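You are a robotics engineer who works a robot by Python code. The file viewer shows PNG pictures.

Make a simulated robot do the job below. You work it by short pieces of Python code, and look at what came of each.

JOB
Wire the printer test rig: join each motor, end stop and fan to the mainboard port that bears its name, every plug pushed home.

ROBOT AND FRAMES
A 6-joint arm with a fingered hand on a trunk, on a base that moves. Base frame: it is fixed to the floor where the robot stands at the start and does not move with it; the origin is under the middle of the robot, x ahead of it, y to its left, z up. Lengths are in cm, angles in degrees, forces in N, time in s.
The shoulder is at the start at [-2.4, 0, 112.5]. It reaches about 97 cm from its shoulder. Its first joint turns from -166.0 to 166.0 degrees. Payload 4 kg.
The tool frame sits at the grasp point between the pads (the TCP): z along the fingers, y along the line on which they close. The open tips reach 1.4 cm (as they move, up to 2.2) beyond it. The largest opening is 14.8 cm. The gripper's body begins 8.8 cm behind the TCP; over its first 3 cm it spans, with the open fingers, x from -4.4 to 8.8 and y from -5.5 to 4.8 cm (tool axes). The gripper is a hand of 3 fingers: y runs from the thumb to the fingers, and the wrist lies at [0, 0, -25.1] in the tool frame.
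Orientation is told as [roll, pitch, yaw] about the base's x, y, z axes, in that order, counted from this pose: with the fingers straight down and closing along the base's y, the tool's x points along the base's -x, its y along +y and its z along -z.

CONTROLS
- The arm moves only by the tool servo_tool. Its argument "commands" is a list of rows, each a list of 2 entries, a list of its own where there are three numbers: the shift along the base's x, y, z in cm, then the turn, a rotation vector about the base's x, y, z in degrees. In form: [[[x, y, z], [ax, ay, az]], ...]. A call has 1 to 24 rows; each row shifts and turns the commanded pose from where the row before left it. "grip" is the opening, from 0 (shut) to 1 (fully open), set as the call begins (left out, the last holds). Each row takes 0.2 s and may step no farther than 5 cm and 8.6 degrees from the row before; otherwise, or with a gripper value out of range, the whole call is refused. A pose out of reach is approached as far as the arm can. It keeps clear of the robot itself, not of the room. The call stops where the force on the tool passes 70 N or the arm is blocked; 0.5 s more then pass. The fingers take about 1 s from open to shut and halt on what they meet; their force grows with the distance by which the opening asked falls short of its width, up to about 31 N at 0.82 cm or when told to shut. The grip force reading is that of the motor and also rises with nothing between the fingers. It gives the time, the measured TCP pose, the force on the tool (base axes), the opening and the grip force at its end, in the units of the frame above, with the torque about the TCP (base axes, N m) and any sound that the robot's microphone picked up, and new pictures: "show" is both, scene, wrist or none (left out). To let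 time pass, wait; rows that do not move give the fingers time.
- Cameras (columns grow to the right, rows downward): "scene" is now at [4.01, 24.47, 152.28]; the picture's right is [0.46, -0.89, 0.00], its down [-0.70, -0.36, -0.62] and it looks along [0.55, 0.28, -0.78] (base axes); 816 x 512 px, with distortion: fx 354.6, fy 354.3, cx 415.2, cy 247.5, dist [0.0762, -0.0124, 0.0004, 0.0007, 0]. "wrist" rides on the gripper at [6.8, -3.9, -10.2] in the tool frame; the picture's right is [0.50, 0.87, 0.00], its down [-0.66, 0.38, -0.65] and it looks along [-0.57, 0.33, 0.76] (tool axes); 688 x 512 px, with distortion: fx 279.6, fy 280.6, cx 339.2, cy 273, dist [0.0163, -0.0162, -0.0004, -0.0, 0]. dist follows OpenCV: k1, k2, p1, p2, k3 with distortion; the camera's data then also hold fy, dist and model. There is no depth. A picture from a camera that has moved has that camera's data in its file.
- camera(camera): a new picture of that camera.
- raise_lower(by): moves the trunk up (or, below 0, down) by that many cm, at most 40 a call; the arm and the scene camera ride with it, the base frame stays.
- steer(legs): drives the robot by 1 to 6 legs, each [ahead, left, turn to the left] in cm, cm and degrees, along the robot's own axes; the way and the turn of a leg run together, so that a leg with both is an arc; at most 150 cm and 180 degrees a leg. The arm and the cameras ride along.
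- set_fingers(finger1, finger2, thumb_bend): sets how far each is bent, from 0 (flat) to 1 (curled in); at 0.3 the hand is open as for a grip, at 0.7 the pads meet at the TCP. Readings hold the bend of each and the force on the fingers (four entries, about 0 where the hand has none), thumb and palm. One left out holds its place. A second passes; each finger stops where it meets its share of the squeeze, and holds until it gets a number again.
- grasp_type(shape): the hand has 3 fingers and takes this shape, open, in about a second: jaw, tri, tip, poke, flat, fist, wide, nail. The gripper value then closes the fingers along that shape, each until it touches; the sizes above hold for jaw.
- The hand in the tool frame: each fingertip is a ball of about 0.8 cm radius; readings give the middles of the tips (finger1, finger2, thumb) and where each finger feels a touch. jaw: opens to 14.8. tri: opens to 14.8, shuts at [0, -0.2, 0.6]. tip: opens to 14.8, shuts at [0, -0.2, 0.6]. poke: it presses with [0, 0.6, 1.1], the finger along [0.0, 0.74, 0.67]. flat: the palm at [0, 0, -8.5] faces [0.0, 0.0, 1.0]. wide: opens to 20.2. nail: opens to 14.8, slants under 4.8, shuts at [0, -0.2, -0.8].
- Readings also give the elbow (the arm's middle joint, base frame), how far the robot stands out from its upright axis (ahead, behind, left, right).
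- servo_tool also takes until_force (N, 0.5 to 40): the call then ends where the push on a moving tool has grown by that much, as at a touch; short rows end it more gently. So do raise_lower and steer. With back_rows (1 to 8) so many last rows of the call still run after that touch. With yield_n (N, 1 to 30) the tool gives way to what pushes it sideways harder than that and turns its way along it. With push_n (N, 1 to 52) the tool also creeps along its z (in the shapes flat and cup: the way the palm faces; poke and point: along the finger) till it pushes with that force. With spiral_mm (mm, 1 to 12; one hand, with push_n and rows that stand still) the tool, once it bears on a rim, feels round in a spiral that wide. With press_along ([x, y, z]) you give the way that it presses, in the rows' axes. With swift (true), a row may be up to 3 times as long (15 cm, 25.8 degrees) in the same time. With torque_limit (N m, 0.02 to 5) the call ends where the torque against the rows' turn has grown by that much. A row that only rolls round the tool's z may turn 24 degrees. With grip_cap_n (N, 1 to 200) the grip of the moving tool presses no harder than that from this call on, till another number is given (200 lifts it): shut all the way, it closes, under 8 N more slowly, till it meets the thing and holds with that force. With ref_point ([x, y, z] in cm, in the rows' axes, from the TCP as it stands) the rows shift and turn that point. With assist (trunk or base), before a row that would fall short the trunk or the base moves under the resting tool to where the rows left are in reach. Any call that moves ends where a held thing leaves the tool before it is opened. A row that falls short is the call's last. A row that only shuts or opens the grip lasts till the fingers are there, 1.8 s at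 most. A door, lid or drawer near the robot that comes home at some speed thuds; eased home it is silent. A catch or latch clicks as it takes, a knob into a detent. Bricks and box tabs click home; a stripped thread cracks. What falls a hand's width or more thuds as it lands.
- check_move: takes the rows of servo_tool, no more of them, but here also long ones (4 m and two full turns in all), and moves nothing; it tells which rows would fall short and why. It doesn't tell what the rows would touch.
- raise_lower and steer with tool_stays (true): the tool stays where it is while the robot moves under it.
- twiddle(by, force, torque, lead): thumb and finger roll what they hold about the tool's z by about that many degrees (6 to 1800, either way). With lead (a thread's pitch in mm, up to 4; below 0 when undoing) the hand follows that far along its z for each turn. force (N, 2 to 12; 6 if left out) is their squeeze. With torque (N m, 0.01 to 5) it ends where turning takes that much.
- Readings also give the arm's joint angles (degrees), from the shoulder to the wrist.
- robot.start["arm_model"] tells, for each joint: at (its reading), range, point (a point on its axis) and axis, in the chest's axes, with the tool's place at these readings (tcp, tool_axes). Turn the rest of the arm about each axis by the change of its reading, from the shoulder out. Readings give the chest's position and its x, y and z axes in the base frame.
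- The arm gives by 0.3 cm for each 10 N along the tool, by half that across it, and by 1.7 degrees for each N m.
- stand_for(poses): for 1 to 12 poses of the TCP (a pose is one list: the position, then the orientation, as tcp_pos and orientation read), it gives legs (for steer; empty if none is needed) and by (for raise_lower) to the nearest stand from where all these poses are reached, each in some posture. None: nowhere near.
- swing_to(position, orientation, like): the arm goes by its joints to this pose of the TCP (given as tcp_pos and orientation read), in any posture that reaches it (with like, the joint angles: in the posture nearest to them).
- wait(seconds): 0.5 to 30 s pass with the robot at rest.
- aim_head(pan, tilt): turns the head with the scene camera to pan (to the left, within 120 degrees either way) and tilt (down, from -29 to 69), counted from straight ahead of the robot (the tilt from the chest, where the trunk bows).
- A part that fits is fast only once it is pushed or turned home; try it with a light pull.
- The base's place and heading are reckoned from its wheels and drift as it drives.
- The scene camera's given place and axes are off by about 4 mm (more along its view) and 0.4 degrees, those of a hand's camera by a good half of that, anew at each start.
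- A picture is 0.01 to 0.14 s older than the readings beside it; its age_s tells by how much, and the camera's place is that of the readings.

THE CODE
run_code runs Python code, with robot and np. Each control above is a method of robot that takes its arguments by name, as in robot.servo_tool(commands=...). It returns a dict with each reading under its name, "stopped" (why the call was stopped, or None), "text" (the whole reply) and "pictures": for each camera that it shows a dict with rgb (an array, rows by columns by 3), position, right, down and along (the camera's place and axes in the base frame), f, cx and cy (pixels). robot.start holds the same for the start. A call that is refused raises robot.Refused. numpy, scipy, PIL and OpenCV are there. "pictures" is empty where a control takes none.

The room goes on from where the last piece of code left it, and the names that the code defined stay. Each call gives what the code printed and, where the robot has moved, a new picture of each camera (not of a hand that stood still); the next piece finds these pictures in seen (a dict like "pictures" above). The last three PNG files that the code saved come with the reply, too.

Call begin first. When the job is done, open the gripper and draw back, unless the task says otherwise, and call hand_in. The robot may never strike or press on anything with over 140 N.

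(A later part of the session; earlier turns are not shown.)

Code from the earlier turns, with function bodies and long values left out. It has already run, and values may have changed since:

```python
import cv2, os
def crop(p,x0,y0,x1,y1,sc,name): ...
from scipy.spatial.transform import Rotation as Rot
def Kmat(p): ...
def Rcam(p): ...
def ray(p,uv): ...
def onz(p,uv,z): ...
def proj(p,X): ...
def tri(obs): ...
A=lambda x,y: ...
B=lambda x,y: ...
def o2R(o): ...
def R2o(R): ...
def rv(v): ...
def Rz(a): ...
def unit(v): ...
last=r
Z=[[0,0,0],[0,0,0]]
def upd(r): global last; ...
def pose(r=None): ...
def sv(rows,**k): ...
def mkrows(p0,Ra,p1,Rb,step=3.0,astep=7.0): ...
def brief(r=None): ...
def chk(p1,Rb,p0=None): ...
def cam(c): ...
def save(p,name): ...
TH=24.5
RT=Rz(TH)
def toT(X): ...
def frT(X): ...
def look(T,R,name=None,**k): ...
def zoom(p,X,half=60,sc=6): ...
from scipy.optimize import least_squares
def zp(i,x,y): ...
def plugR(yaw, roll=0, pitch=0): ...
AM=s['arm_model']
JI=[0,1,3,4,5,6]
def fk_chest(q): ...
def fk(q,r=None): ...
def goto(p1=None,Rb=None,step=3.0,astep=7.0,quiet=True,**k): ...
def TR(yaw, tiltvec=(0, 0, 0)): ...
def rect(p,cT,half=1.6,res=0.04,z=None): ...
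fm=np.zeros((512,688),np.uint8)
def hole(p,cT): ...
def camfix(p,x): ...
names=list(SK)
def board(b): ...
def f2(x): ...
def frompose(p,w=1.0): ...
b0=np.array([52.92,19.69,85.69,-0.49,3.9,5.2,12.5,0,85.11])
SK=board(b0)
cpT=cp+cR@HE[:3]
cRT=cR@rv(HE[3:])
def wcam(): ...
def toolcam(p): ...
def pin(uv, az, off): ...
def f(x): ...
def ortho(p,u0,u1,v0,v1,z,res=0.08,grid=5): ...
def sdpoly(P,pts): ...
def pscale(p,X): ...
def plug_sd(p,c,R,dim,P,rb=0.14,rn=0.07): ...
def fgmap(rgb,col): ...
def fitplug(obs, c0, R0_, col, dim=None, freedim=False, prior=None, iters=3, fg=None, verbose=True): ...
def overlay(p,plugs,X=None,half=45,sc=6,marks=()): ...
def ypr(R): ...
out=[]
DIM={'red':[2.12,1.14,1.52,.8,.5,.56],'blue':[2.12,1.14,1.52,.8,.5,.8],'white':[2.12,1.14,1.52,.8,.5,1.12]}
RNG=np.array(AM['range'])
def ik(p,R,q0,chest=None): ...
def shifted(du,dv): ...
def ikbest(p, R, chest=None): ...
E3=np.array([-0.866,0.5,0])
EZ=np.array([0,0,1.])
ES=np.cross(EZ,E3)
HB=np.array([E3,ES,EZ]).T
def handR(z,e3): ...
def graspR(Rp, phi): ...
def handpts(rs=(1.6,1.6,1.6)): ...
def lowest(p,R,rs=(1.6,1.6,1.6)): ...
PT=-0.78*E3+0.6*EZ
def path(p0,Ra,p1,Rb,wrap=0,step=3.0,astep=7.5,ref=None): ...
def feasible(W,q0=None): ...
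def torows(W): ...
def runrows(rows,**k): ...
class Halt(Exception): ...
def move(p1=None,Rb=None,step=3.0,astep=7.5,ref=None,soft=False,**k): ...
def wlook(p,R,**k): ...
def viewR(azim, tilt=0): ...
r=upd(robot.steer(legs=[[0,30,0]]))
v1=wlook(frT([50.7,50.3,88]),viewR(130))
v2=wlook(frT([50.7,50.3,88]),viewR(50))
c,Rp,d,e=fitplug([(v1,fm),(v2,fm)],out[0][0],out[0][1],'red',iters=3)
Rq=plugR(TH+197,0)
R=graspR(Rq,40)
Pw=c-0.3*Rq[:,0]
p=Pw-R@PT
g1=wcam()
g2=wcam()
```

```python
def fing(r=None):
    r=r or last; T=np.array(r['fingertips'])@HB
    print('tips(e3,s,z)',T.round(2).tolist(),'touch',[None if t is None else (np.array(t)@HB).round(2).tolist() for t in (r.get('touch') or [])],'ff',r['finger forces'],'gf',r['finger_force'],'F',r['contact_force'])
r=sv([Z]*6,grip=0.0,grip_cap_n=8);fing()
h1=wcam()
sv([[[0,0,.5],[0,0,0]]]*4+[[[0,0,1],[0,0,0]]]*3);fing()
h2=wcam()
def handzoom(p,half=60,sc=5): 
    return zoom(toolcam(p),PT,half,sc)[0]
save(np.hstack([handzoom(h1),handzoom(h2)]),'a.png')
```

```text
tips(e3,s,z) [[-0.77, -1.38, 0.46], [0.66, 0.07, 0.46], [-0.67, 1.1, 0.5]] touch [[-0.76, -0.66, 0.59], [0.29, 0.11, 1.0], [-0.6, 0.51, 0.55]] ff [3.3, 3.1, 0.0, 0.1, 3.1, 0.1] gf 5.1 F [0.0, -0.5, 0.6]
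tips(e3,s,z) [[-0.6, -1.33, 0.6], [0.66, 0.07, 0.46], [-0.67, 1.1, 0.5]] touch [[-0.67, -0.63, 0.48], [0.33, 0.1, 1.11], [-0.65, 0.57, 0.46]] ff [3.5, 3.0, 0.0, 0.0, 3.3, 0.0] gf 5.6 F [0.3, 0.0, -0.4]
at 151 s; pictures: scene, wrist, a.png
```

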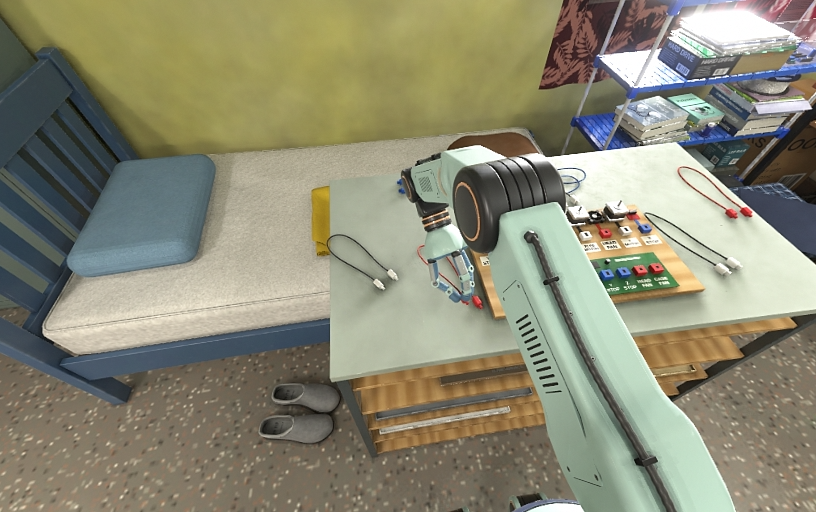

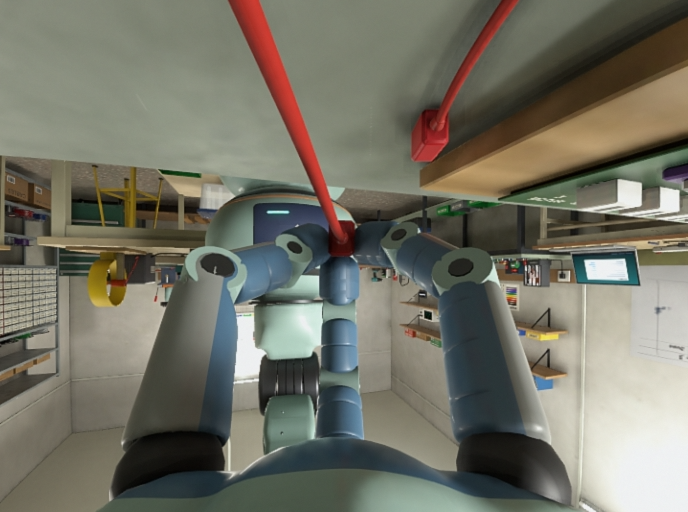

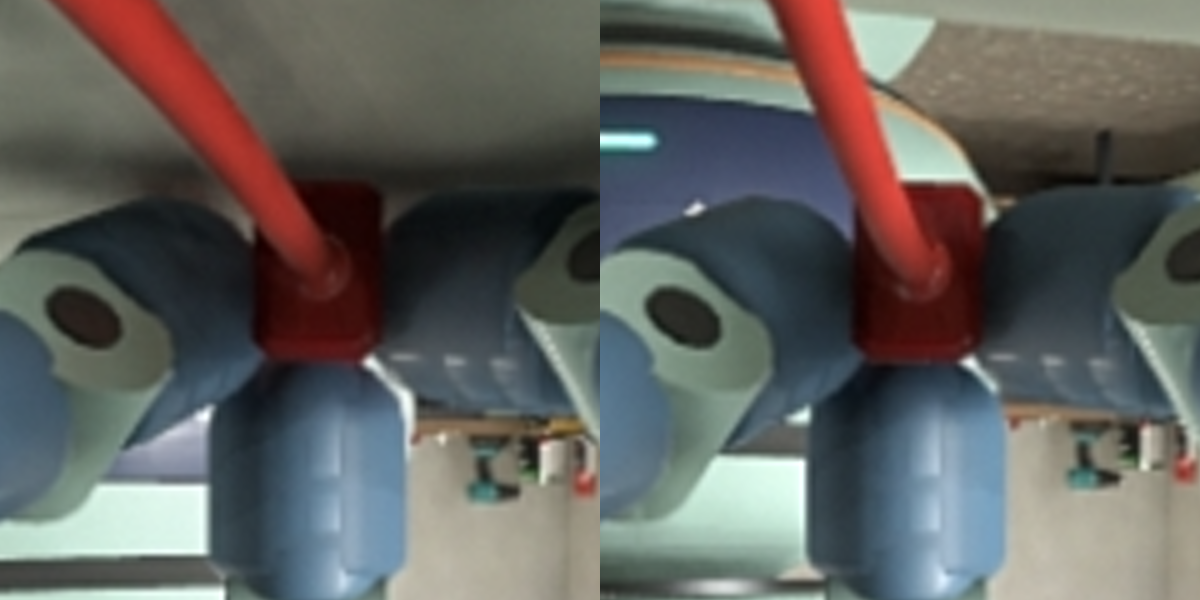

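```python
sv([[[0,0,-1],[0,0,0]]]*3)
hs=[]
for cap in (14,22,31):
    r=sv([Z]*5,grip=0.0,grip_cap_n=cap);fing(); hs.append(wcam())
save(np.hstack([handzoom(h,45,5) for h in hs]),'a.png')
```

```text
tips(e3,s,z) [[-0.66, -1.3, 0.41], [0.59, 0.0, 0.49], [-0.66, 1.0, 0.37]] touch [[-0.66, -0.75, 0.39], [0.25, 0.09, 1.03], [-0.66, 0.47, 0.42]] ff [7.0, 6.3, 0.0, 0.0, 7.2, 0.0] gf 10.4 F [0.3, -0.1, -1.1]
tips(e3,s,z) [[-0.55, -1.3, 0.39], [0.59, 0.0, 0.49], [-0.52, 0.96, 0.37]] touch [[-0.65, -0.68, 0.4], [0.28, -0.04, 1.05], [-0.6, 0.48, 0.42]] ff [12.2, 10.5, 0.0, 0.0, 12.4, 0.0] gf 15.3 F [0.7, 0.0, 0.1]
tips(e3,s,z) [[-0.55, -1.3, 0.39], [0.48, 0.0, 0.52], [-0.52, 0.96, 0.37]] touch [[-0.62, -0.68, 0.38], [0.31, -0.03, 1.08], [-0.53, 0.51, 0.39]] ff [17.2, 16.0, 0.0, 0.0, 17.6, 0.0] gf 21.7 F [-0.5, 0.5, 0.3]
at 155 s; pictures: scene, wrist, a.png
```

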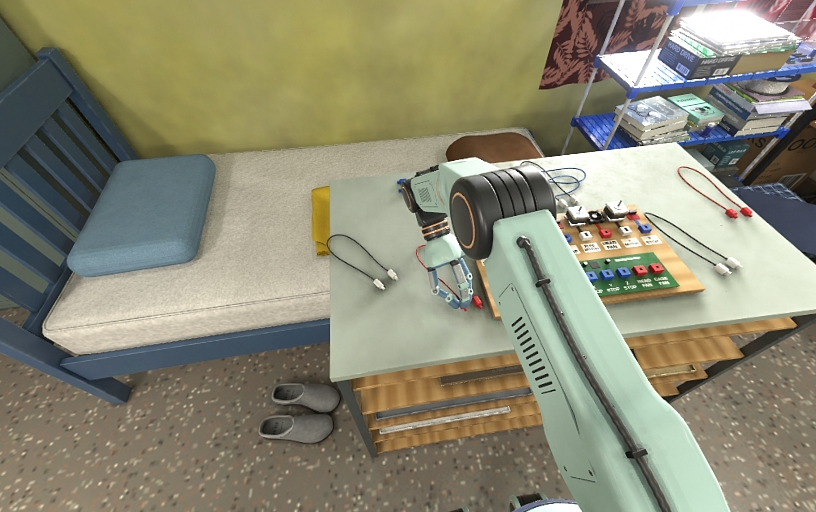

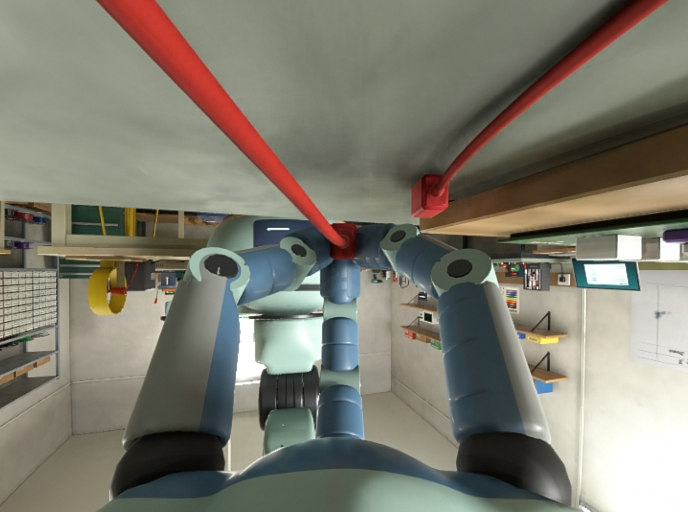

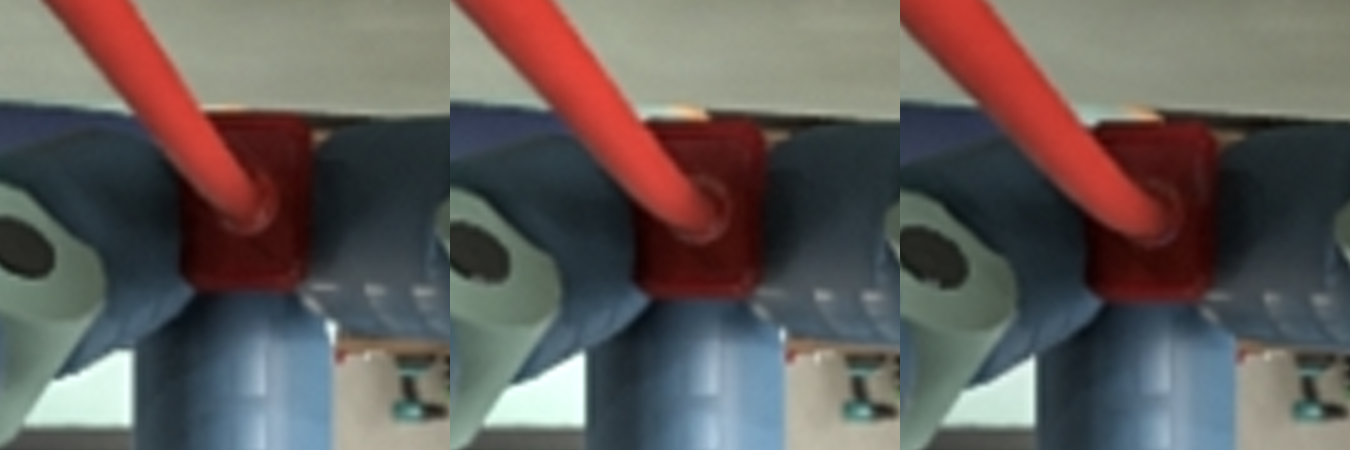

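```python
sc_=cam('scene'); HP=sc_['position']; print(toT(HP),last['robot x, y, heading'])
sv([[[0,0,2],[0,0,0]]]*4)
def Rfrom(n,h):
    n=unit(n);h=unit(h-n*(h@n));return np.array([n,np.cross(h,n),h]).T
for T in ([42,66,128],[40,70,130],[45,66,125]):
    X=frT(T);los=unit(X-HP)
    for sg in (1,-1):
        z=frT([0,1,0]);z=unit(z-los*(z@los));e3=sg*np.cross(los,z);R=handR(z,e3)
        print(T,sg,np.linalg.norm(X-HP).round(),ikbest(X,R),toT(e3))
brief()
```

```text
[ 12.48  66.46 152.42] [-12.62, 45.99, 25.2]
[42, 66, 128] 1 38.0 (array([  10.,    1.,    0.,  125.,   84.,   97., -154.]), True) [0.64 0.   0.77]
[42, 66, 128] -1 38.0 (array([ 10.,   1.,   0., 125.,  84.,  97.,  26.]), True) [-0.64 -0.   -0.77]
[40, 70, 130] 1 36.0 (array([   3.,   -0.,    0.,  125.,   88.,   98., -154.]), True) [0.63 0.   0.78]
[40, 70, 130] -1 36.0 (array([  3.,  -0.,   0., 125.,  88.,  98.,  26.]), True) [-0.63 -0.   -0.78]
[45, 66, 125] 1 43.0 (array([   9.,    8.,    0.,  121.,   85.,   96., -157.]), True) [0.64 0.   0.76]
[45, 66, 125] -1 43.0 (array([  9.,   8.,   0., 121.,  85.,  96.,  23.]), True) [-0.64 -0.   -0.76]
t 156.4 p [25.41, 67.09, 94.18] o [30.4, -41.5, 179.7] F [0.3, 0.0, 0.1] w 1.22 ff [18.5, 16.3, 0.0, 0.0, 18.8, 0.1] J [-7.6, 52.9, 0.0, 65.5, -7.5, 103.5, 113.2]
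at 156 s; pictures: scene, wrist
```

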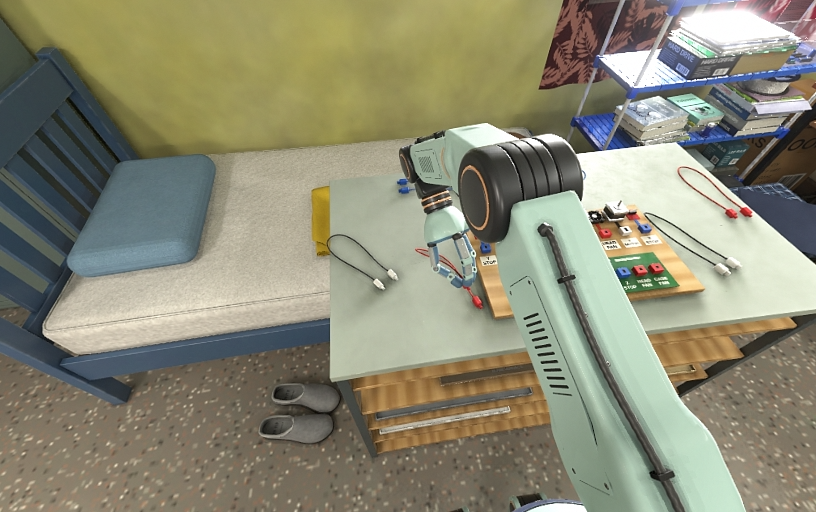

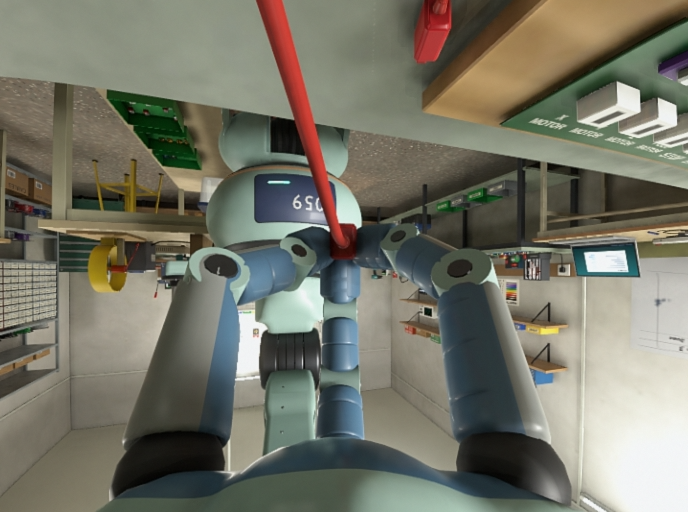

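```python
X=frT([46,66,124]);los=unit(X-HP);z=frT([0,1,0]);z=unit(z-los*(z@los));R=handR(z,-np.cross(los,z))
move(frT([52,55,108]),viewR(80,10),step=2)
move(X,R,step=2); brief()
def aim(X):
    hp=cam('scene')['position'];d=np.array(X)-hp;hd=last['robot x, y, heading'][2]
    r=upd(robot.aim_head(pan=float(np.degrees(np.arctan2(d[1],d[0]))-hd),tilt=float(min(69,np.degrees(np.arctan2(-d[2],np.hypot(d[0],d[1])))))));return r['pictures']['scene']
s1=aim(X)
p_,R_=pose()
save(np.hstack([zoom(s1,p_,35,10)[0],handzoom(wcam(),70,5)]),'a.png');fing()
```

```text
t 162.2 p [14.38, 78.98, 124.23] o [-89.3, 19.8, -155.9] F [-0.8, -0.6, 1.3] w 1.22 ff [18.2, 22.1, 0.1, 0.0, 18.9, 0.1] J [9.3, 9.1, 0.0, 120.5, 84.6, 95.9, 22.6]  
tips(e3,s,z) [[-0.55, -1.3, 0.39], [0.33, -0.07, 0.43], [-0.52, 0.96, 0.37]] touch [[-0.57, -0.73, 0.43], [0.12, -0.14, 1.0], [-0.48, 0.59, 0.38]] ff [18.1, 21.8, 0.0, 0.0, 19.0, 0.0] gf 21.9 F [0.1, 0.8, -0.3]
at 163 s; pictures: scene, wrist, a.png
```

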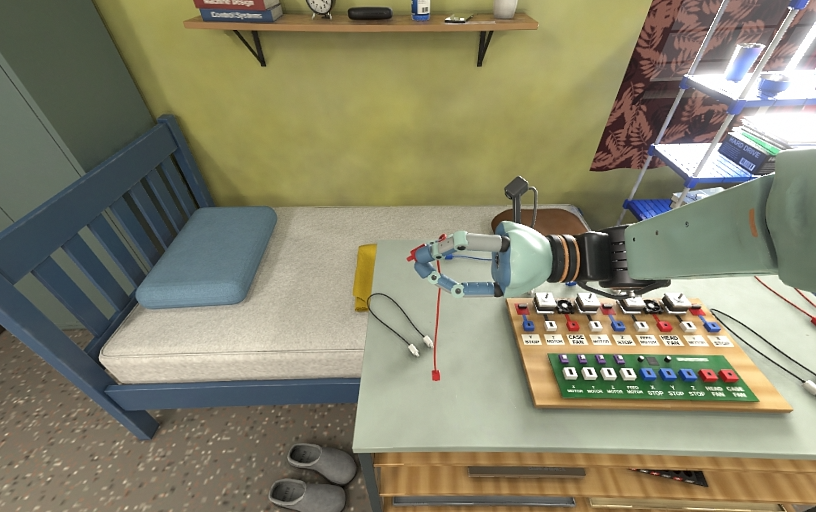

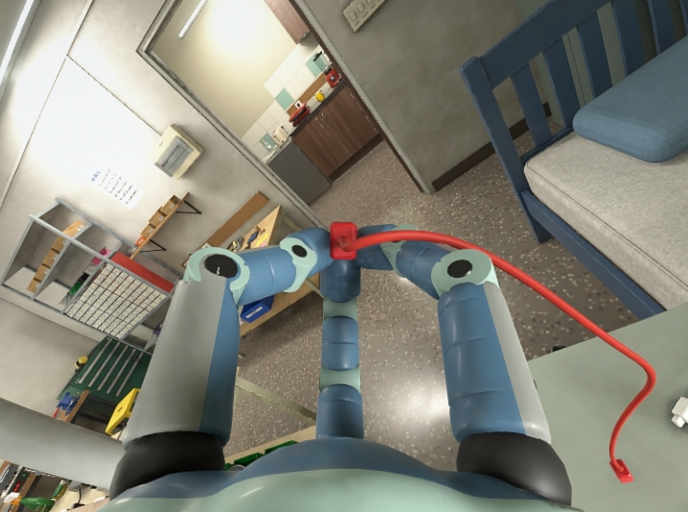

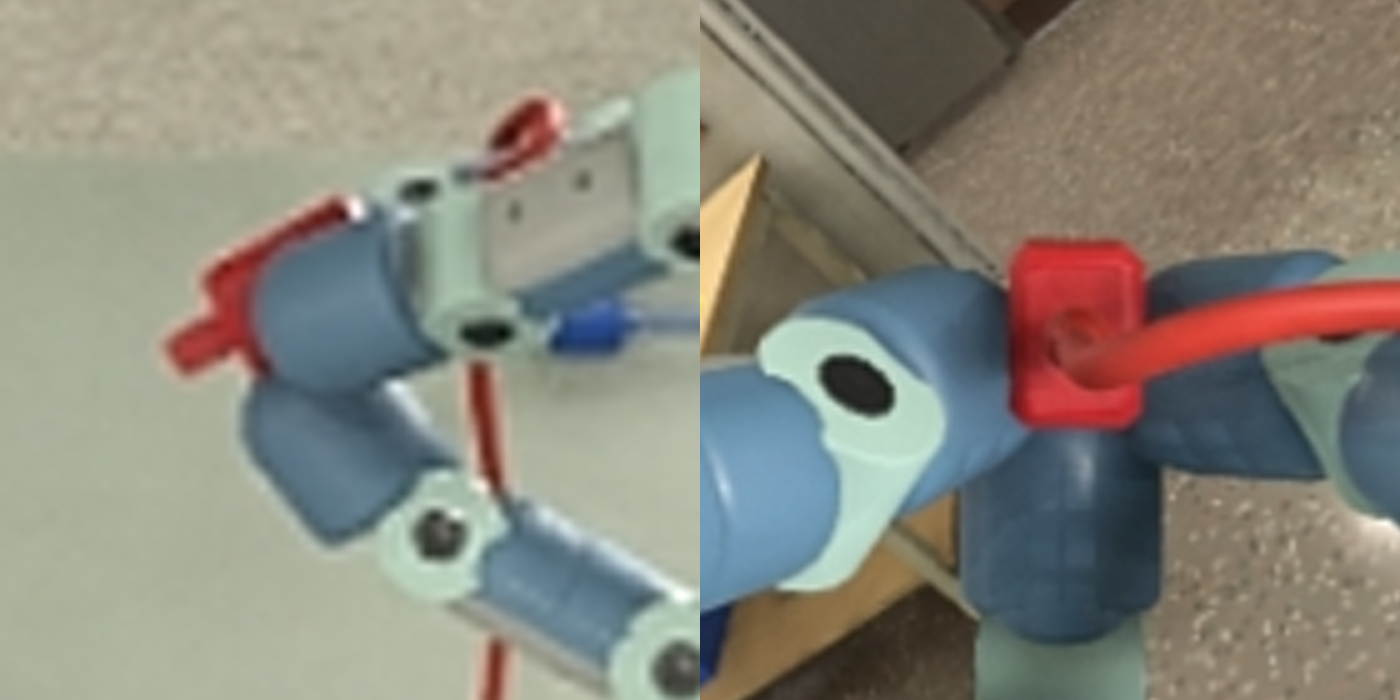

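```python
w1=wcam(); p_,R_=w1['pose']
def handplug(phi,e3,s_,z,yaw=0,roll=0):
    c,sn=np.cos(np.radians(phi)),np.sin(np.radians(phi));R=Rfrom(HB@[sn,0,c],HB@[c,0,-sn])@Rz(yaw)@rv([roll,0,0]);return HB@np.array([e3,s_,z]),R
def hdesc(c,R):
    n,w,h=(HB.T@R).T;return dict(c=(HB.T@c).round(2).tolist(),phi=round(float(np.degrees(np.arctan2(n[0],n[2]))),1),yaw=round(float(np.degrees(np.arcsin(n[1]))),1),roll=round(float(np.degrees(np.arcsin(h[1]))),1))
def intool(p,pose_):
    q=dict(p);pp,RR=pose_;q['position']=(p['position']-pp)@RR
    for k in('right','down','along'): q[k]=np.array(p[k])@RR
    return q
def fgred(p):
    f=p['rgb'].astype(float);x=(f[...,0]-f[...,1])/(f[...,0]+f[...,1]+20);return np.clip((x-0.0)/0.45,0,1)
f_=s1['rgb'].astype(int);bl=cv2.dilate(((f_[...,2]-f_[...,0])>12).astype(np.uint8),np.ones((3,3)))
st=intool(s1,(p_,R_));wt=toolcam(w1)
c0,Rh=handplug(30,-0.55,-.12,0.6)
mw=np.zeros((512,688),np.uint8);mw[225:256,356:380]=1
ch,Rh,_,e=fitplug([(wt,mw)],c0,Rh,'red',fg=fgred,iters=2);print(hdesc(ch,Rh),e)
# scene alone, with depth held
cs,Rs,_,e=fitplug([(st,bl)],ch,Rh,'red',iters=3,prior=lambda c,R,d:np.r_[3*(c-ch)@ES,5*R[:,0]@ES,5*R[:,2]@ES]);print(hdesc(cs,Rs),e)
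a=overlay(st,[(cs,Rs,DIM['red'])],X=PT,half=35,sc=10)
_,i_=zoom(st,PT,35,10)
for t in last['fingertips']:
    uv=proj(st,t)[0];cv2.circle(a,tuple(((uv-[i_[0]-.5,i_[1]-.5])*10).astype(int).tolist()),int(8*pscale(st,PT)),(255,255,0),1)
save(np.hstack([a,overlay(wt,[(ch,Rh,DIM['red'])],half=35,sc=10)]),'a.png')
r=sv([Z]*3,grip=0.0,grip_cap_n=16);fing()
```

```text
{'c': [0.02, -0.27, 2.32], 'phi': -4.8, 'yaw': 6.0, 'roll': 24.0} 0.18664674937027115
{'c': [-0.9, -0.29, 0.55], 'phi': 24.4, 'yaw': -1.1, 'roll': 0.9} 0.13155197323223194
tips(e3,s,z) [[-0.55, -1.3, 0.39], [0.41, 0.05, 0.36], [-0.52, 0.96, 0.37]] touch [[-0.56, -0.63, 0.33], [0.15, -0.03, 1.12], [-0.47, 0.52, 0.39]] ff [9.9, 13.5, 0.0, 0.0, 10.4, 0.0] gf 11.8 F [-0.7, 0.2, -0.8]
at 166 s; pictures: scene, wrist, a.png
```

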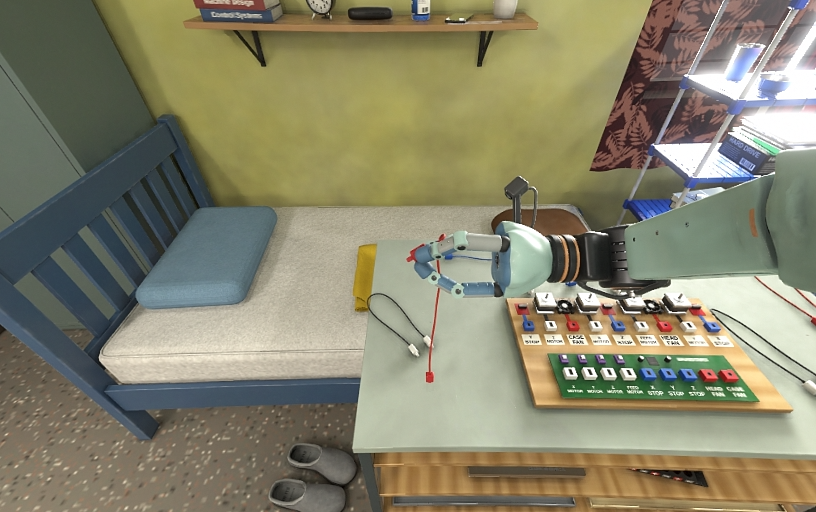

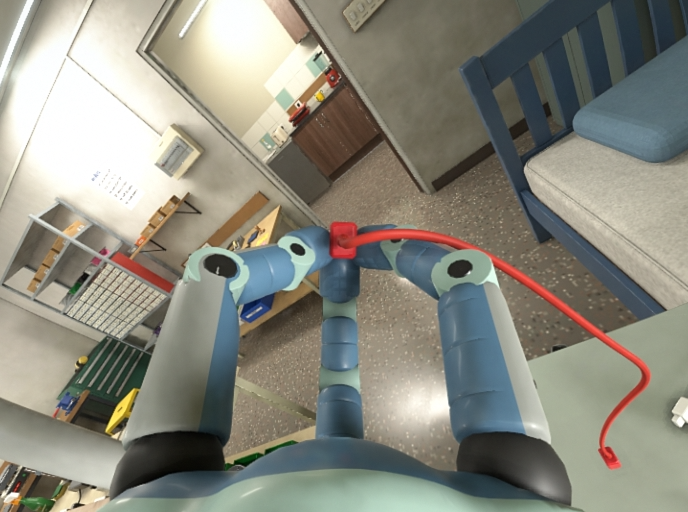

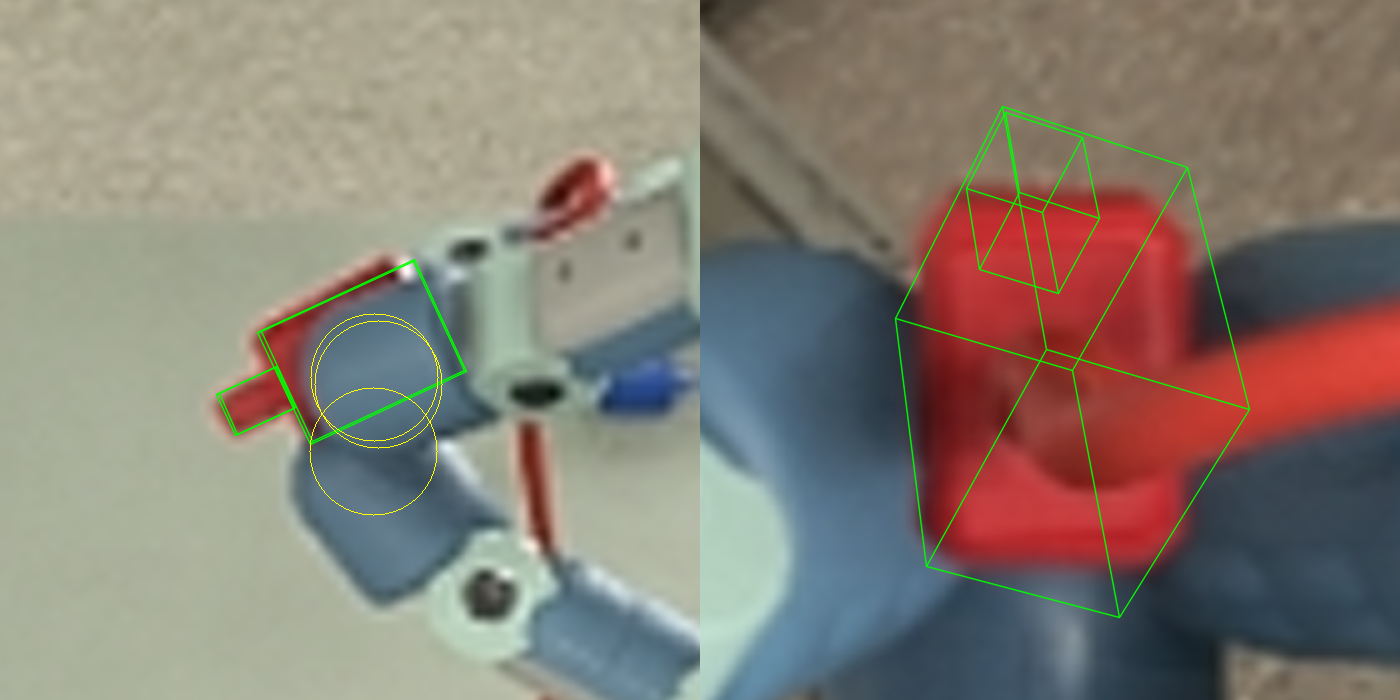

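```python
def fgred(p):
    f=p['rgb'].astype(float);x=(f[...,0]-f[...,1])/(f[...,0]+f[...,1]+20);return np.clip((x-0.1)/0.35,0,1)
def hprior(c0,phi0,sphi=10,sz=0.15):
    def pr(c,R,d):
        n,w,h=(HB.T@R).T;phi=np.degrees(np.arctan2(n[0],n[2]))
        return 0.6*np.array([(c-c0)@R[:,0]/sz,n[1]/0.03,h[1]/0.06,(phi-phi0)/sphi])
    return pr
for ph in (22,30):
    c0,Rh=handplug(ph,-0.8,-.15,0.5)
    ch,Rh,_,e=fitplug([(wt,mw)],c0,Rh,'red',fg=fgred,iters=2,prior=hprior(c0,28));print(hdesc(ch,Rh),e,HB.T@(ch+Rh[:,0]*1.86))
save(np.hstack([overlay(st,[(ch,Rh,DIM['red'])],X=PT,half=35,sc=10),overlay(wt,[(ch,Rh,DIM['red'])],half=35,sc=10)]),'a.png')
```

```text
{'c': [-1.18, -0.19, 0.46], 'phi': 27.8, 'yaw': -0.5, 'roll': -0.6} 0.10293413172285674 [-0.31 -0.2   2.11]
{'c': [-1.18, -0.19, 0.46], 'phi': 27.8, 'yaw': -0.5, 'roll': -0.6} 0.10336815862107669 [-0.31 -0.2   2.11]
at 166 s; pictures: a.png
```

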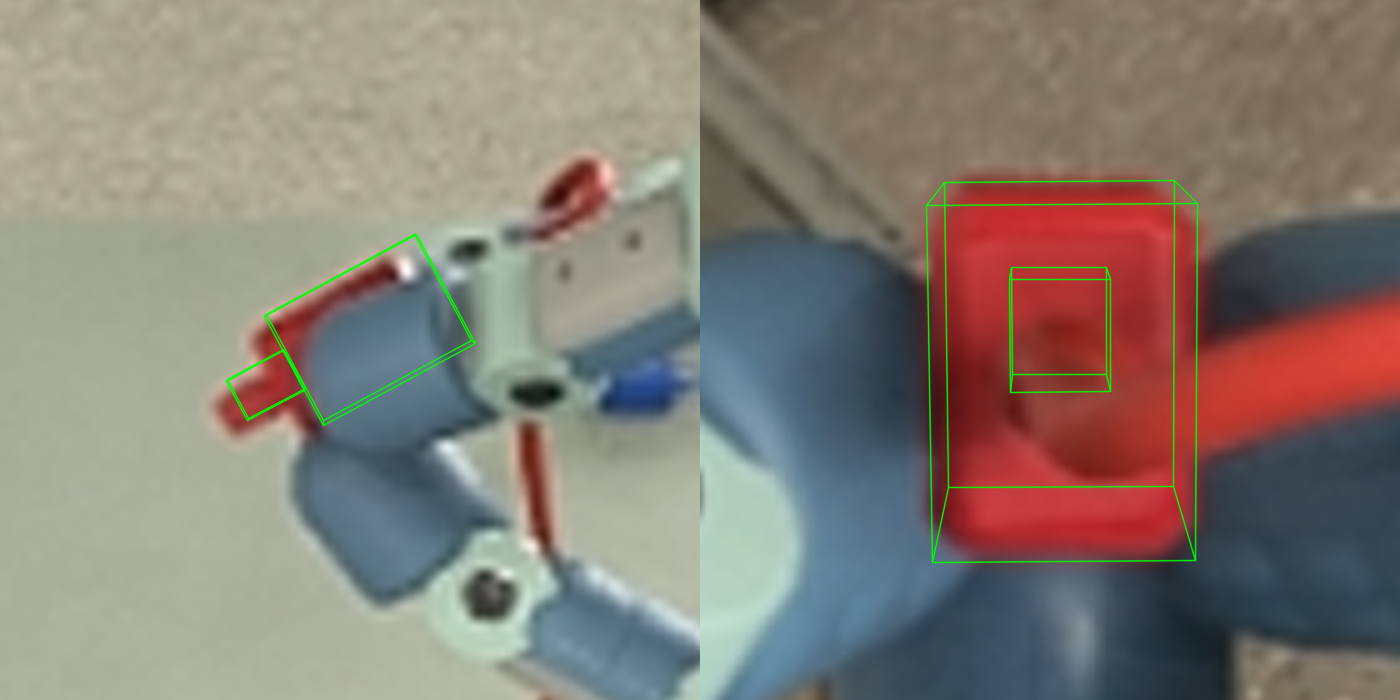

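```python
def insR(Rh,azim=180,dyaw=0):
    # tool orientation that makes the plug point down with its +h side (third finger) toward azim
    a=RT@Rz(azim+b0[3]+dyaw)@np.array([1.,0,0]); return Rfrom(np.array([0,0,-1.]),a)@Rh.T
Ri=insR(Rh)
move(frT([47,58,124]),Ri,step=1.5,astep=5); brief()
upd(robot.wait(seconds=4))
s2=aim(frT([50,55,95]))
move(frT([47,58,116]),Ri,step=1)
s3=cam('scene')
move(frT([52,50,107]),Ri,step=1)
s4=cam('scene')
save(np.hstack([zoom(q,frT([50,55,98]),110,2)[0] for q in (s2,s3,s4)]),'a.png');fing()
```

```text
t 170.1 p [18.68, 72.44, 123.87] o [-15.5, 23.7, 170.5] F [-0.9, -0.3, -0.7] w 1.11 ff [9.8, 4.2, 0.0, 0.1, 9.6, 0.0] J [-23.5, -16.9, 0.0, 112.7, -17.3, 52.0, 151.7]  
tips(e3,s,z) [[-0.55, -1.3, 0.39], [0.41, 0.1, 0.37], [-0.52, 0.92, 0.43]] touch [[-0.58, -0.68, 0.49], [-0.21, -0.09, 0.54], [-0.51, 0.51, 0.33]] ff [12.6, 3.1, 0.0, 0.1, 12.3, 0.1] gf 10.3 F [-0.2, 0.5, 0.4]
at 180 s; pictures: scene, wrist, a.png
```

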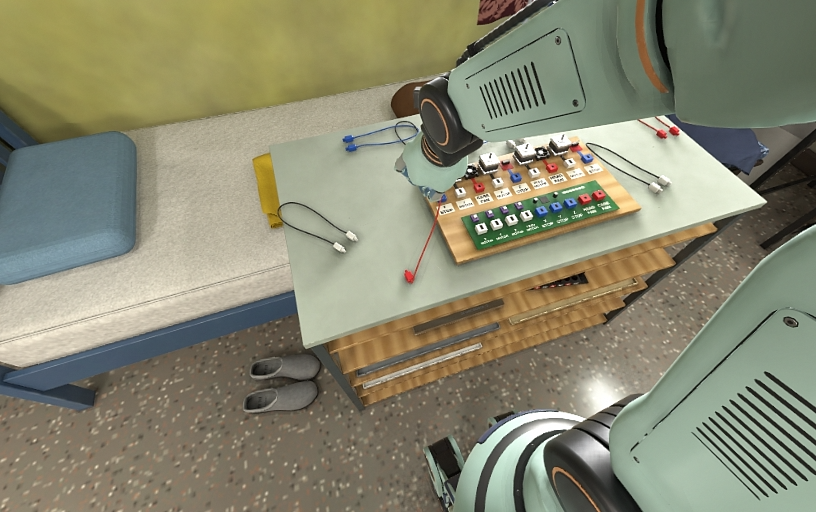

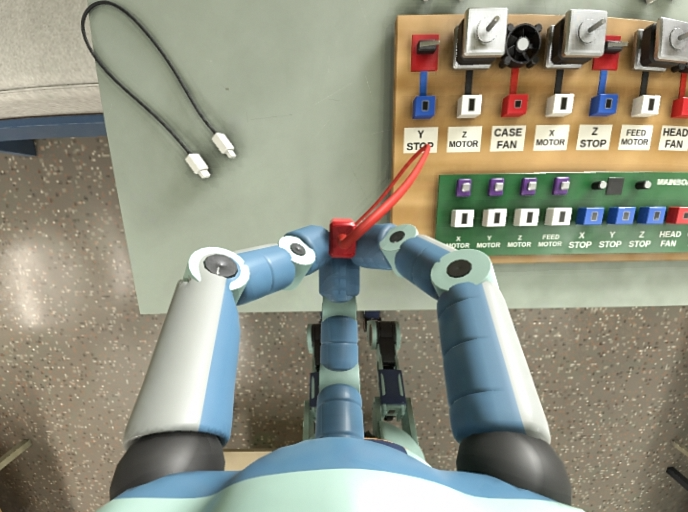

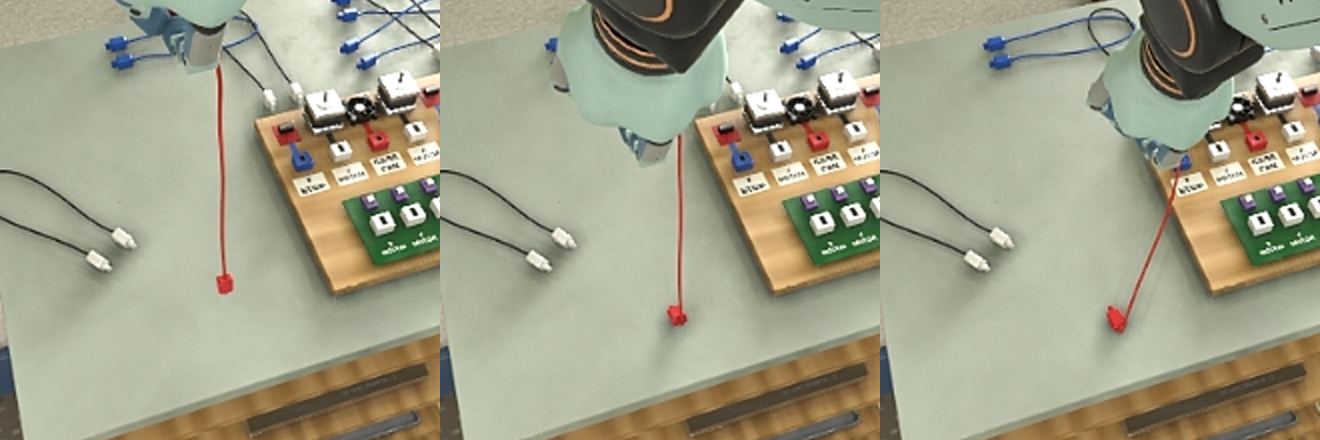

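```python
fmh=np.zeros((512,688),np.uint8)
for poly in [[(180,240),(280,222),(328,215),(358,215),(400,215),(470,240),(505,265),(560,440),(590,512),(100,512),(118,440)]]: cv2.fillPoly(fmh,[np.array(poly)],1)
def localize(p,mask,free_z=False,show=True):
    # board pose seen from this picture (board shift u,v,yaw[,z])
    global fm
    keep=fm;fm=mask;b=b0.copy()
    try:
        for it in range(2):
            S=board(b);O=[]
            for n in names:
                if n in done: continue
                h=hole(p,S[n])
                if h and np.linalg.norm(h[1][0]-S[n])<(0.9 if it==0 else .2) and abs(h[1][2]-.59)<.12: O.append((n,h[0]))
            if len(O)<2: print('few holes',O);return None
            def un(x): bb=b0.copy();bb[0]+=x[0];bb[1]+=x[1];bb[3]+=x[2];bb[2]+=x[3];bb[8]+=x[3];return bb
            def f(x):
                S=board(un(x));return np.r_[np.concatenate([proj(p,frT(S[n]))[0]-uv for n,uv in O])/.3,x[3]/.1,x[2]/.5]
            sol=least_squares(f,np.zeros(4),loss='soft_l1');b=un(sol.x)
        if show: print('board',sol.x,[o[0] for o in O],'rms px',round(.3*np.sqrt(np.mean(sol.fun**2)),2))
    finally: fm=keep
    return b
done=set()
def tipT(ch,Rh,col='red'): return ch+Rh[:,0]*(DIM[col][0]/2+DIM[col][3])
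tgt=frT(SK['dCF'])
move(frT([58,41,99]),Ri,step=1.5)
move(tgt+[0,0,5]-Ri@tipT(ch,Rh),Ri,step=1.5);brief()
w=wcam();b=localize(w,fmh);fing()
save(zoom(w,tgt,100,5)[0],'a.png')
```

```text
t 185.4 p [46.13, 54.44, 91.81] o [-15.0, 23.6, 170.2] F [0.1, -0.1, -0.2] w 1.13 ff [12.6, 3.0, 0.1, 0.0, 12.3, 0.0] J [19.9, 31.5, 0.0, 104.4, 47.1, 14.9, 59.1]  
board [ 0.2  -0.28  0.17  0.04] ['dZS', 'dFM'] rms px 0.09
tips(e3,s,z) [[-0.55, -1.3, 0.39], [0.21, 0.01, 0.26], [-0.52, 0.92, 0.43]] touch [[-0.56, -0.69, 0.43], [-0.34, -0.09, 0.58], [-0.52, 0.52, 0.46]] ff [12.6, 3.0, 0.1, 0.0, 12.3, 0.0] gf 11.3 F [0.1, -0.1, -0.2]
at 185 s; pictures: scene, wrist, a.png
```

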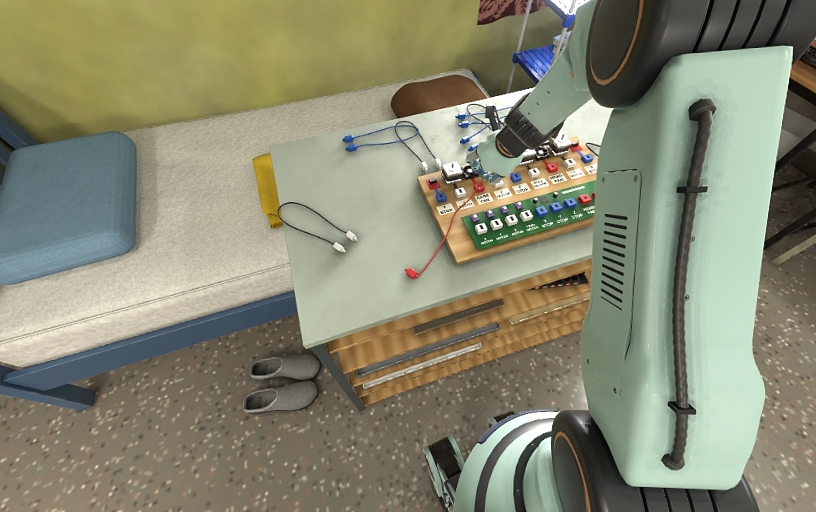

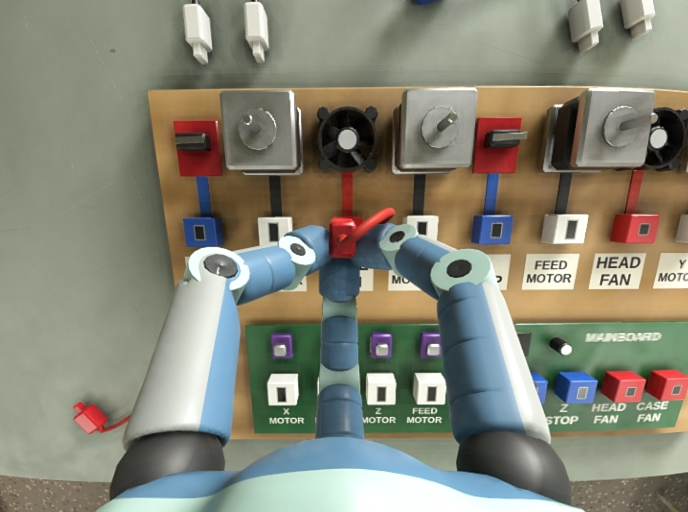

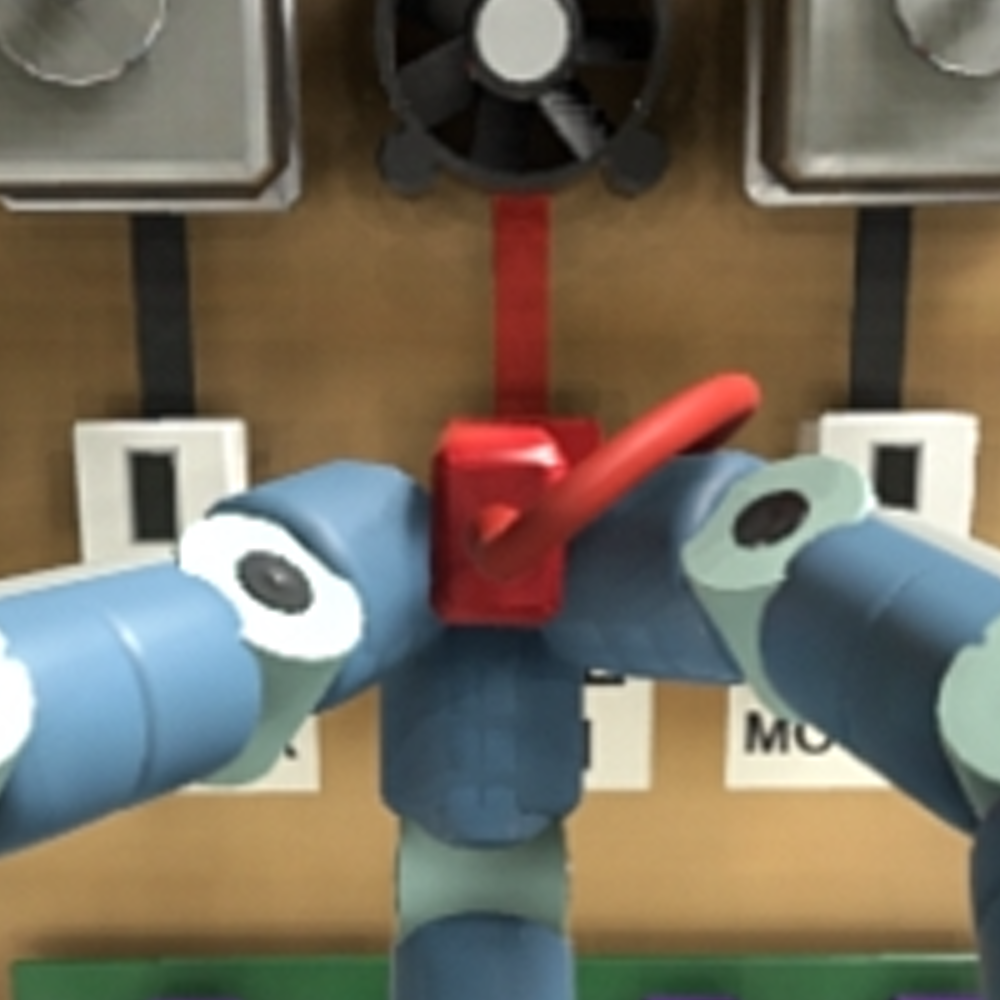

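```python
print(last['bend'])
r=upd(robot.set_fingers(finger2=float(last['bend'][1]-0.02)));fing();print(r['bend'])
move(pose()[0]+frT([-3.5,0,0]),Ri)
w=wcam();wt=toolcam(w);fing()
mw=np.zeros((512,688),np.uint8);mw[215:245,354:400]=1
c0,Rh=handplug(22,-1.2,-.19,0.46)
ch,Rh,_,e=fitplug([(wt,mw)],c0,Rh,'red',fg=fgred,iters=2,prior=hprior(c0,24));print(hdesc(ch,Rh),e,HB.T@(ch+Rh[:,0]*1.86))
save(np.hstack([handzoom(w,35,10),overlay(wt,[(ch,Rh,DIM['red'])],half=35,sc=10)]),'a.png')
```

```text
[0.68, 0.72, 0.67]
tips(e3,s,z) [[-0.4, -1.32, 0.39], [0.76, 0.02, 0.64], [-0.56, 0.84, 0.32]] touch [[-0.49, -0.86, 0.36], None, [-0.41, 0.39, 0.41]] ff [9.9, 0.2, 0.0, 0.0, 9.9, 0.0] gf 10.2 F [0.1, -0.6, 0.3]
[0.68, 0.7, 0.67]
tips(e3,s,z) [[-0.4, -1.32, 0.39], [0.76, 0.02, 0.64], [-0.56, 0.84, 0.32]] touch [[-0.44, -0.84, 0.43], None, [-0.43, 0.44, 0.33]] ff [9.9, 0.1, 0.0, 0.1, 10.0, 0.0] gf 10.2 F [0.2, -0.2, 0.4]
{'c': [-1.22, -0.36, 0.52], 'phi': 22.6, 'yaw': -0.8, 'roll': -2.1} 0.15643838688208572 [-0.5  -0.39  2.24]
at 187 s; pictures: scene, wrist, a.png
```

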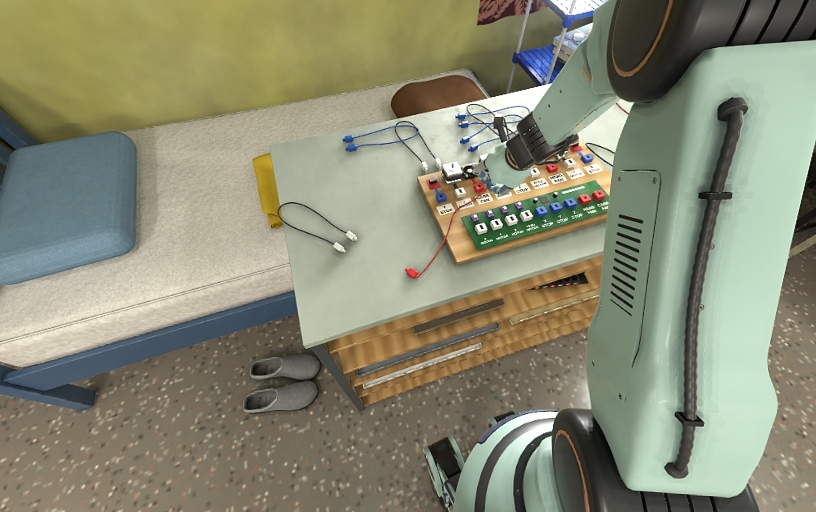

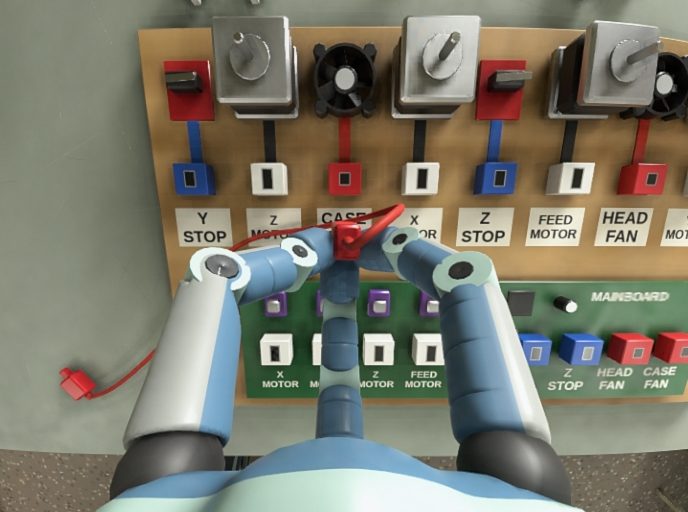

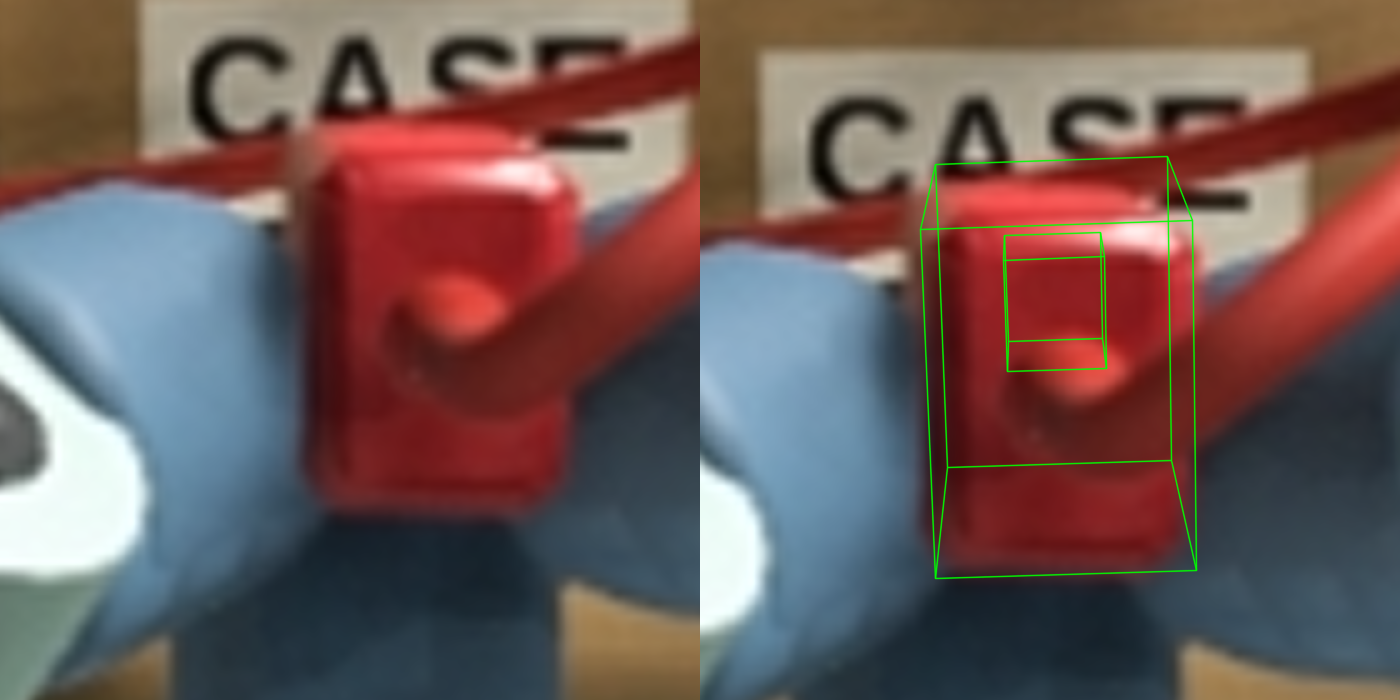

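```python
def manfit(w,sil,ridge,c0,Rh0,col,half=35,sc=10,sz=0.15):
    # sil: outline points in the handzoom picture; ridge: {'l','r','t','b': points on the rear face's edges}
    wt=toolcam(w);i_=zoom(wt,PT,half,sc)[1];P=np.array([zp(i_,*q) for q in sil]);L,W,H=DIM[col][:3];k=0.14*0.3
    E={'t':[[-L/2+k,-1,-H/2+k],[-L/2+k,1,-H/2+k]],'b':[[-L/2+k,-1,H/2-k],[-L/2+k,1,H/2-k]],'l':[[-L/2+k,-W/2+k,-1],[-L/2+k,-W/2+k,1]],'r':[[-L/2+k,W/2-k,-1],[-L/2+k,W/2-k,1]]}
    # which of +-w is the picture's left
    if proj(wt,c0+Rh0[:,1])[0,0]<proj(wt,c0)[0,0]: E['l'],E['r']=E['r'],E['l']
    def f(x):
        c=c0+x[:3];R=Rh0@rv(x[3:]*20);e=list(plug_sd(wt,c,R,DIM[col],P)/0.4)
        for key,pts in ridge.items():
            a,b=proj(wt,np.array(E[key])@R.T+c);t=unit(b-a)
            for q in pts: d=np.array(zp(i_,*q))-a;e.append((t[0]*d[1]-t[1]*d[0])/0.5)
        return np.r_[e,x[:3]@Rh0[:,0]/sz,x[3:]*20/8]
    sol=least_squares(f,np.zeros(6),jac=lambda x:np.stack([(f(x+d*2e-3)-f(x-d*2e-3))/4e-3 for d in np.eye(6)],1))
    return c0+sol.x[:3],Rh0@rv(sol.x[3:]*20),sol.fun
ch,Rh,e=manfit(w,[(400,122),(470,124),(287,190),(304,450),(582,215),(570,470),(380,518),(500,520)],{'t':[(380,155),(480,158)],'l':[(315,220)]},*handplug(26,-1.2,-.3,.46),'red')
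print(hdesc(ch,Rh),e,HB.T@tipT(ch,Rh))
save(overlay(toolcam(w),[(ch,Rh,DIM['red'])],X=PT,half=35,sc=10),'a.png')
b=localize(w,fmh);S=board(b);tgt=frT(S['dCF']);Ri=insR(Rh)
move(tgt+frT([-3.2,0,1.0])-Ri@tipT(ch,Rh),Ri,step=1)
w=wcam();b=localize(w,fmh);S=board(b);tgt=frT(S['dCF'])
pp,RR=w['pose'];print(toT(pp+RR@tipT(ch,Rh)-tgt),toT(w['position']+Rcam(w)@cRT.T@(tipT(ch,Rh)-cpT)-tgt))
```

```text
{'c': [-1.4, -0.29, 0.13], 'phi': 26.9, 'yaw': 3.1, 'roll': 0.3} [ 0.27 -0.16  0.87 -1.42  0.72 -0.77  1.02  1.6  -1.53 -1.01  0.58 -2.54  0.04 -0.12 -0.39] [-0.56 -0.19  1.79]
board [ 0.14 -0.33  0.14 -0.06] ['dYS', 'dZM', 'dXM', 'dZS', 'dFM'] rms px 0.09
board [ 0.08 -0.24  0.13  0.05] ['pYS', 'dYS', 'dZM', 'dCF', 'dXM', 'dZS'] rms px 0.22
[-3.2   0.16  0.84] [-3.22  0.15  0.8 ]
at 189 s; pictures: scene, wrist, a.png
```

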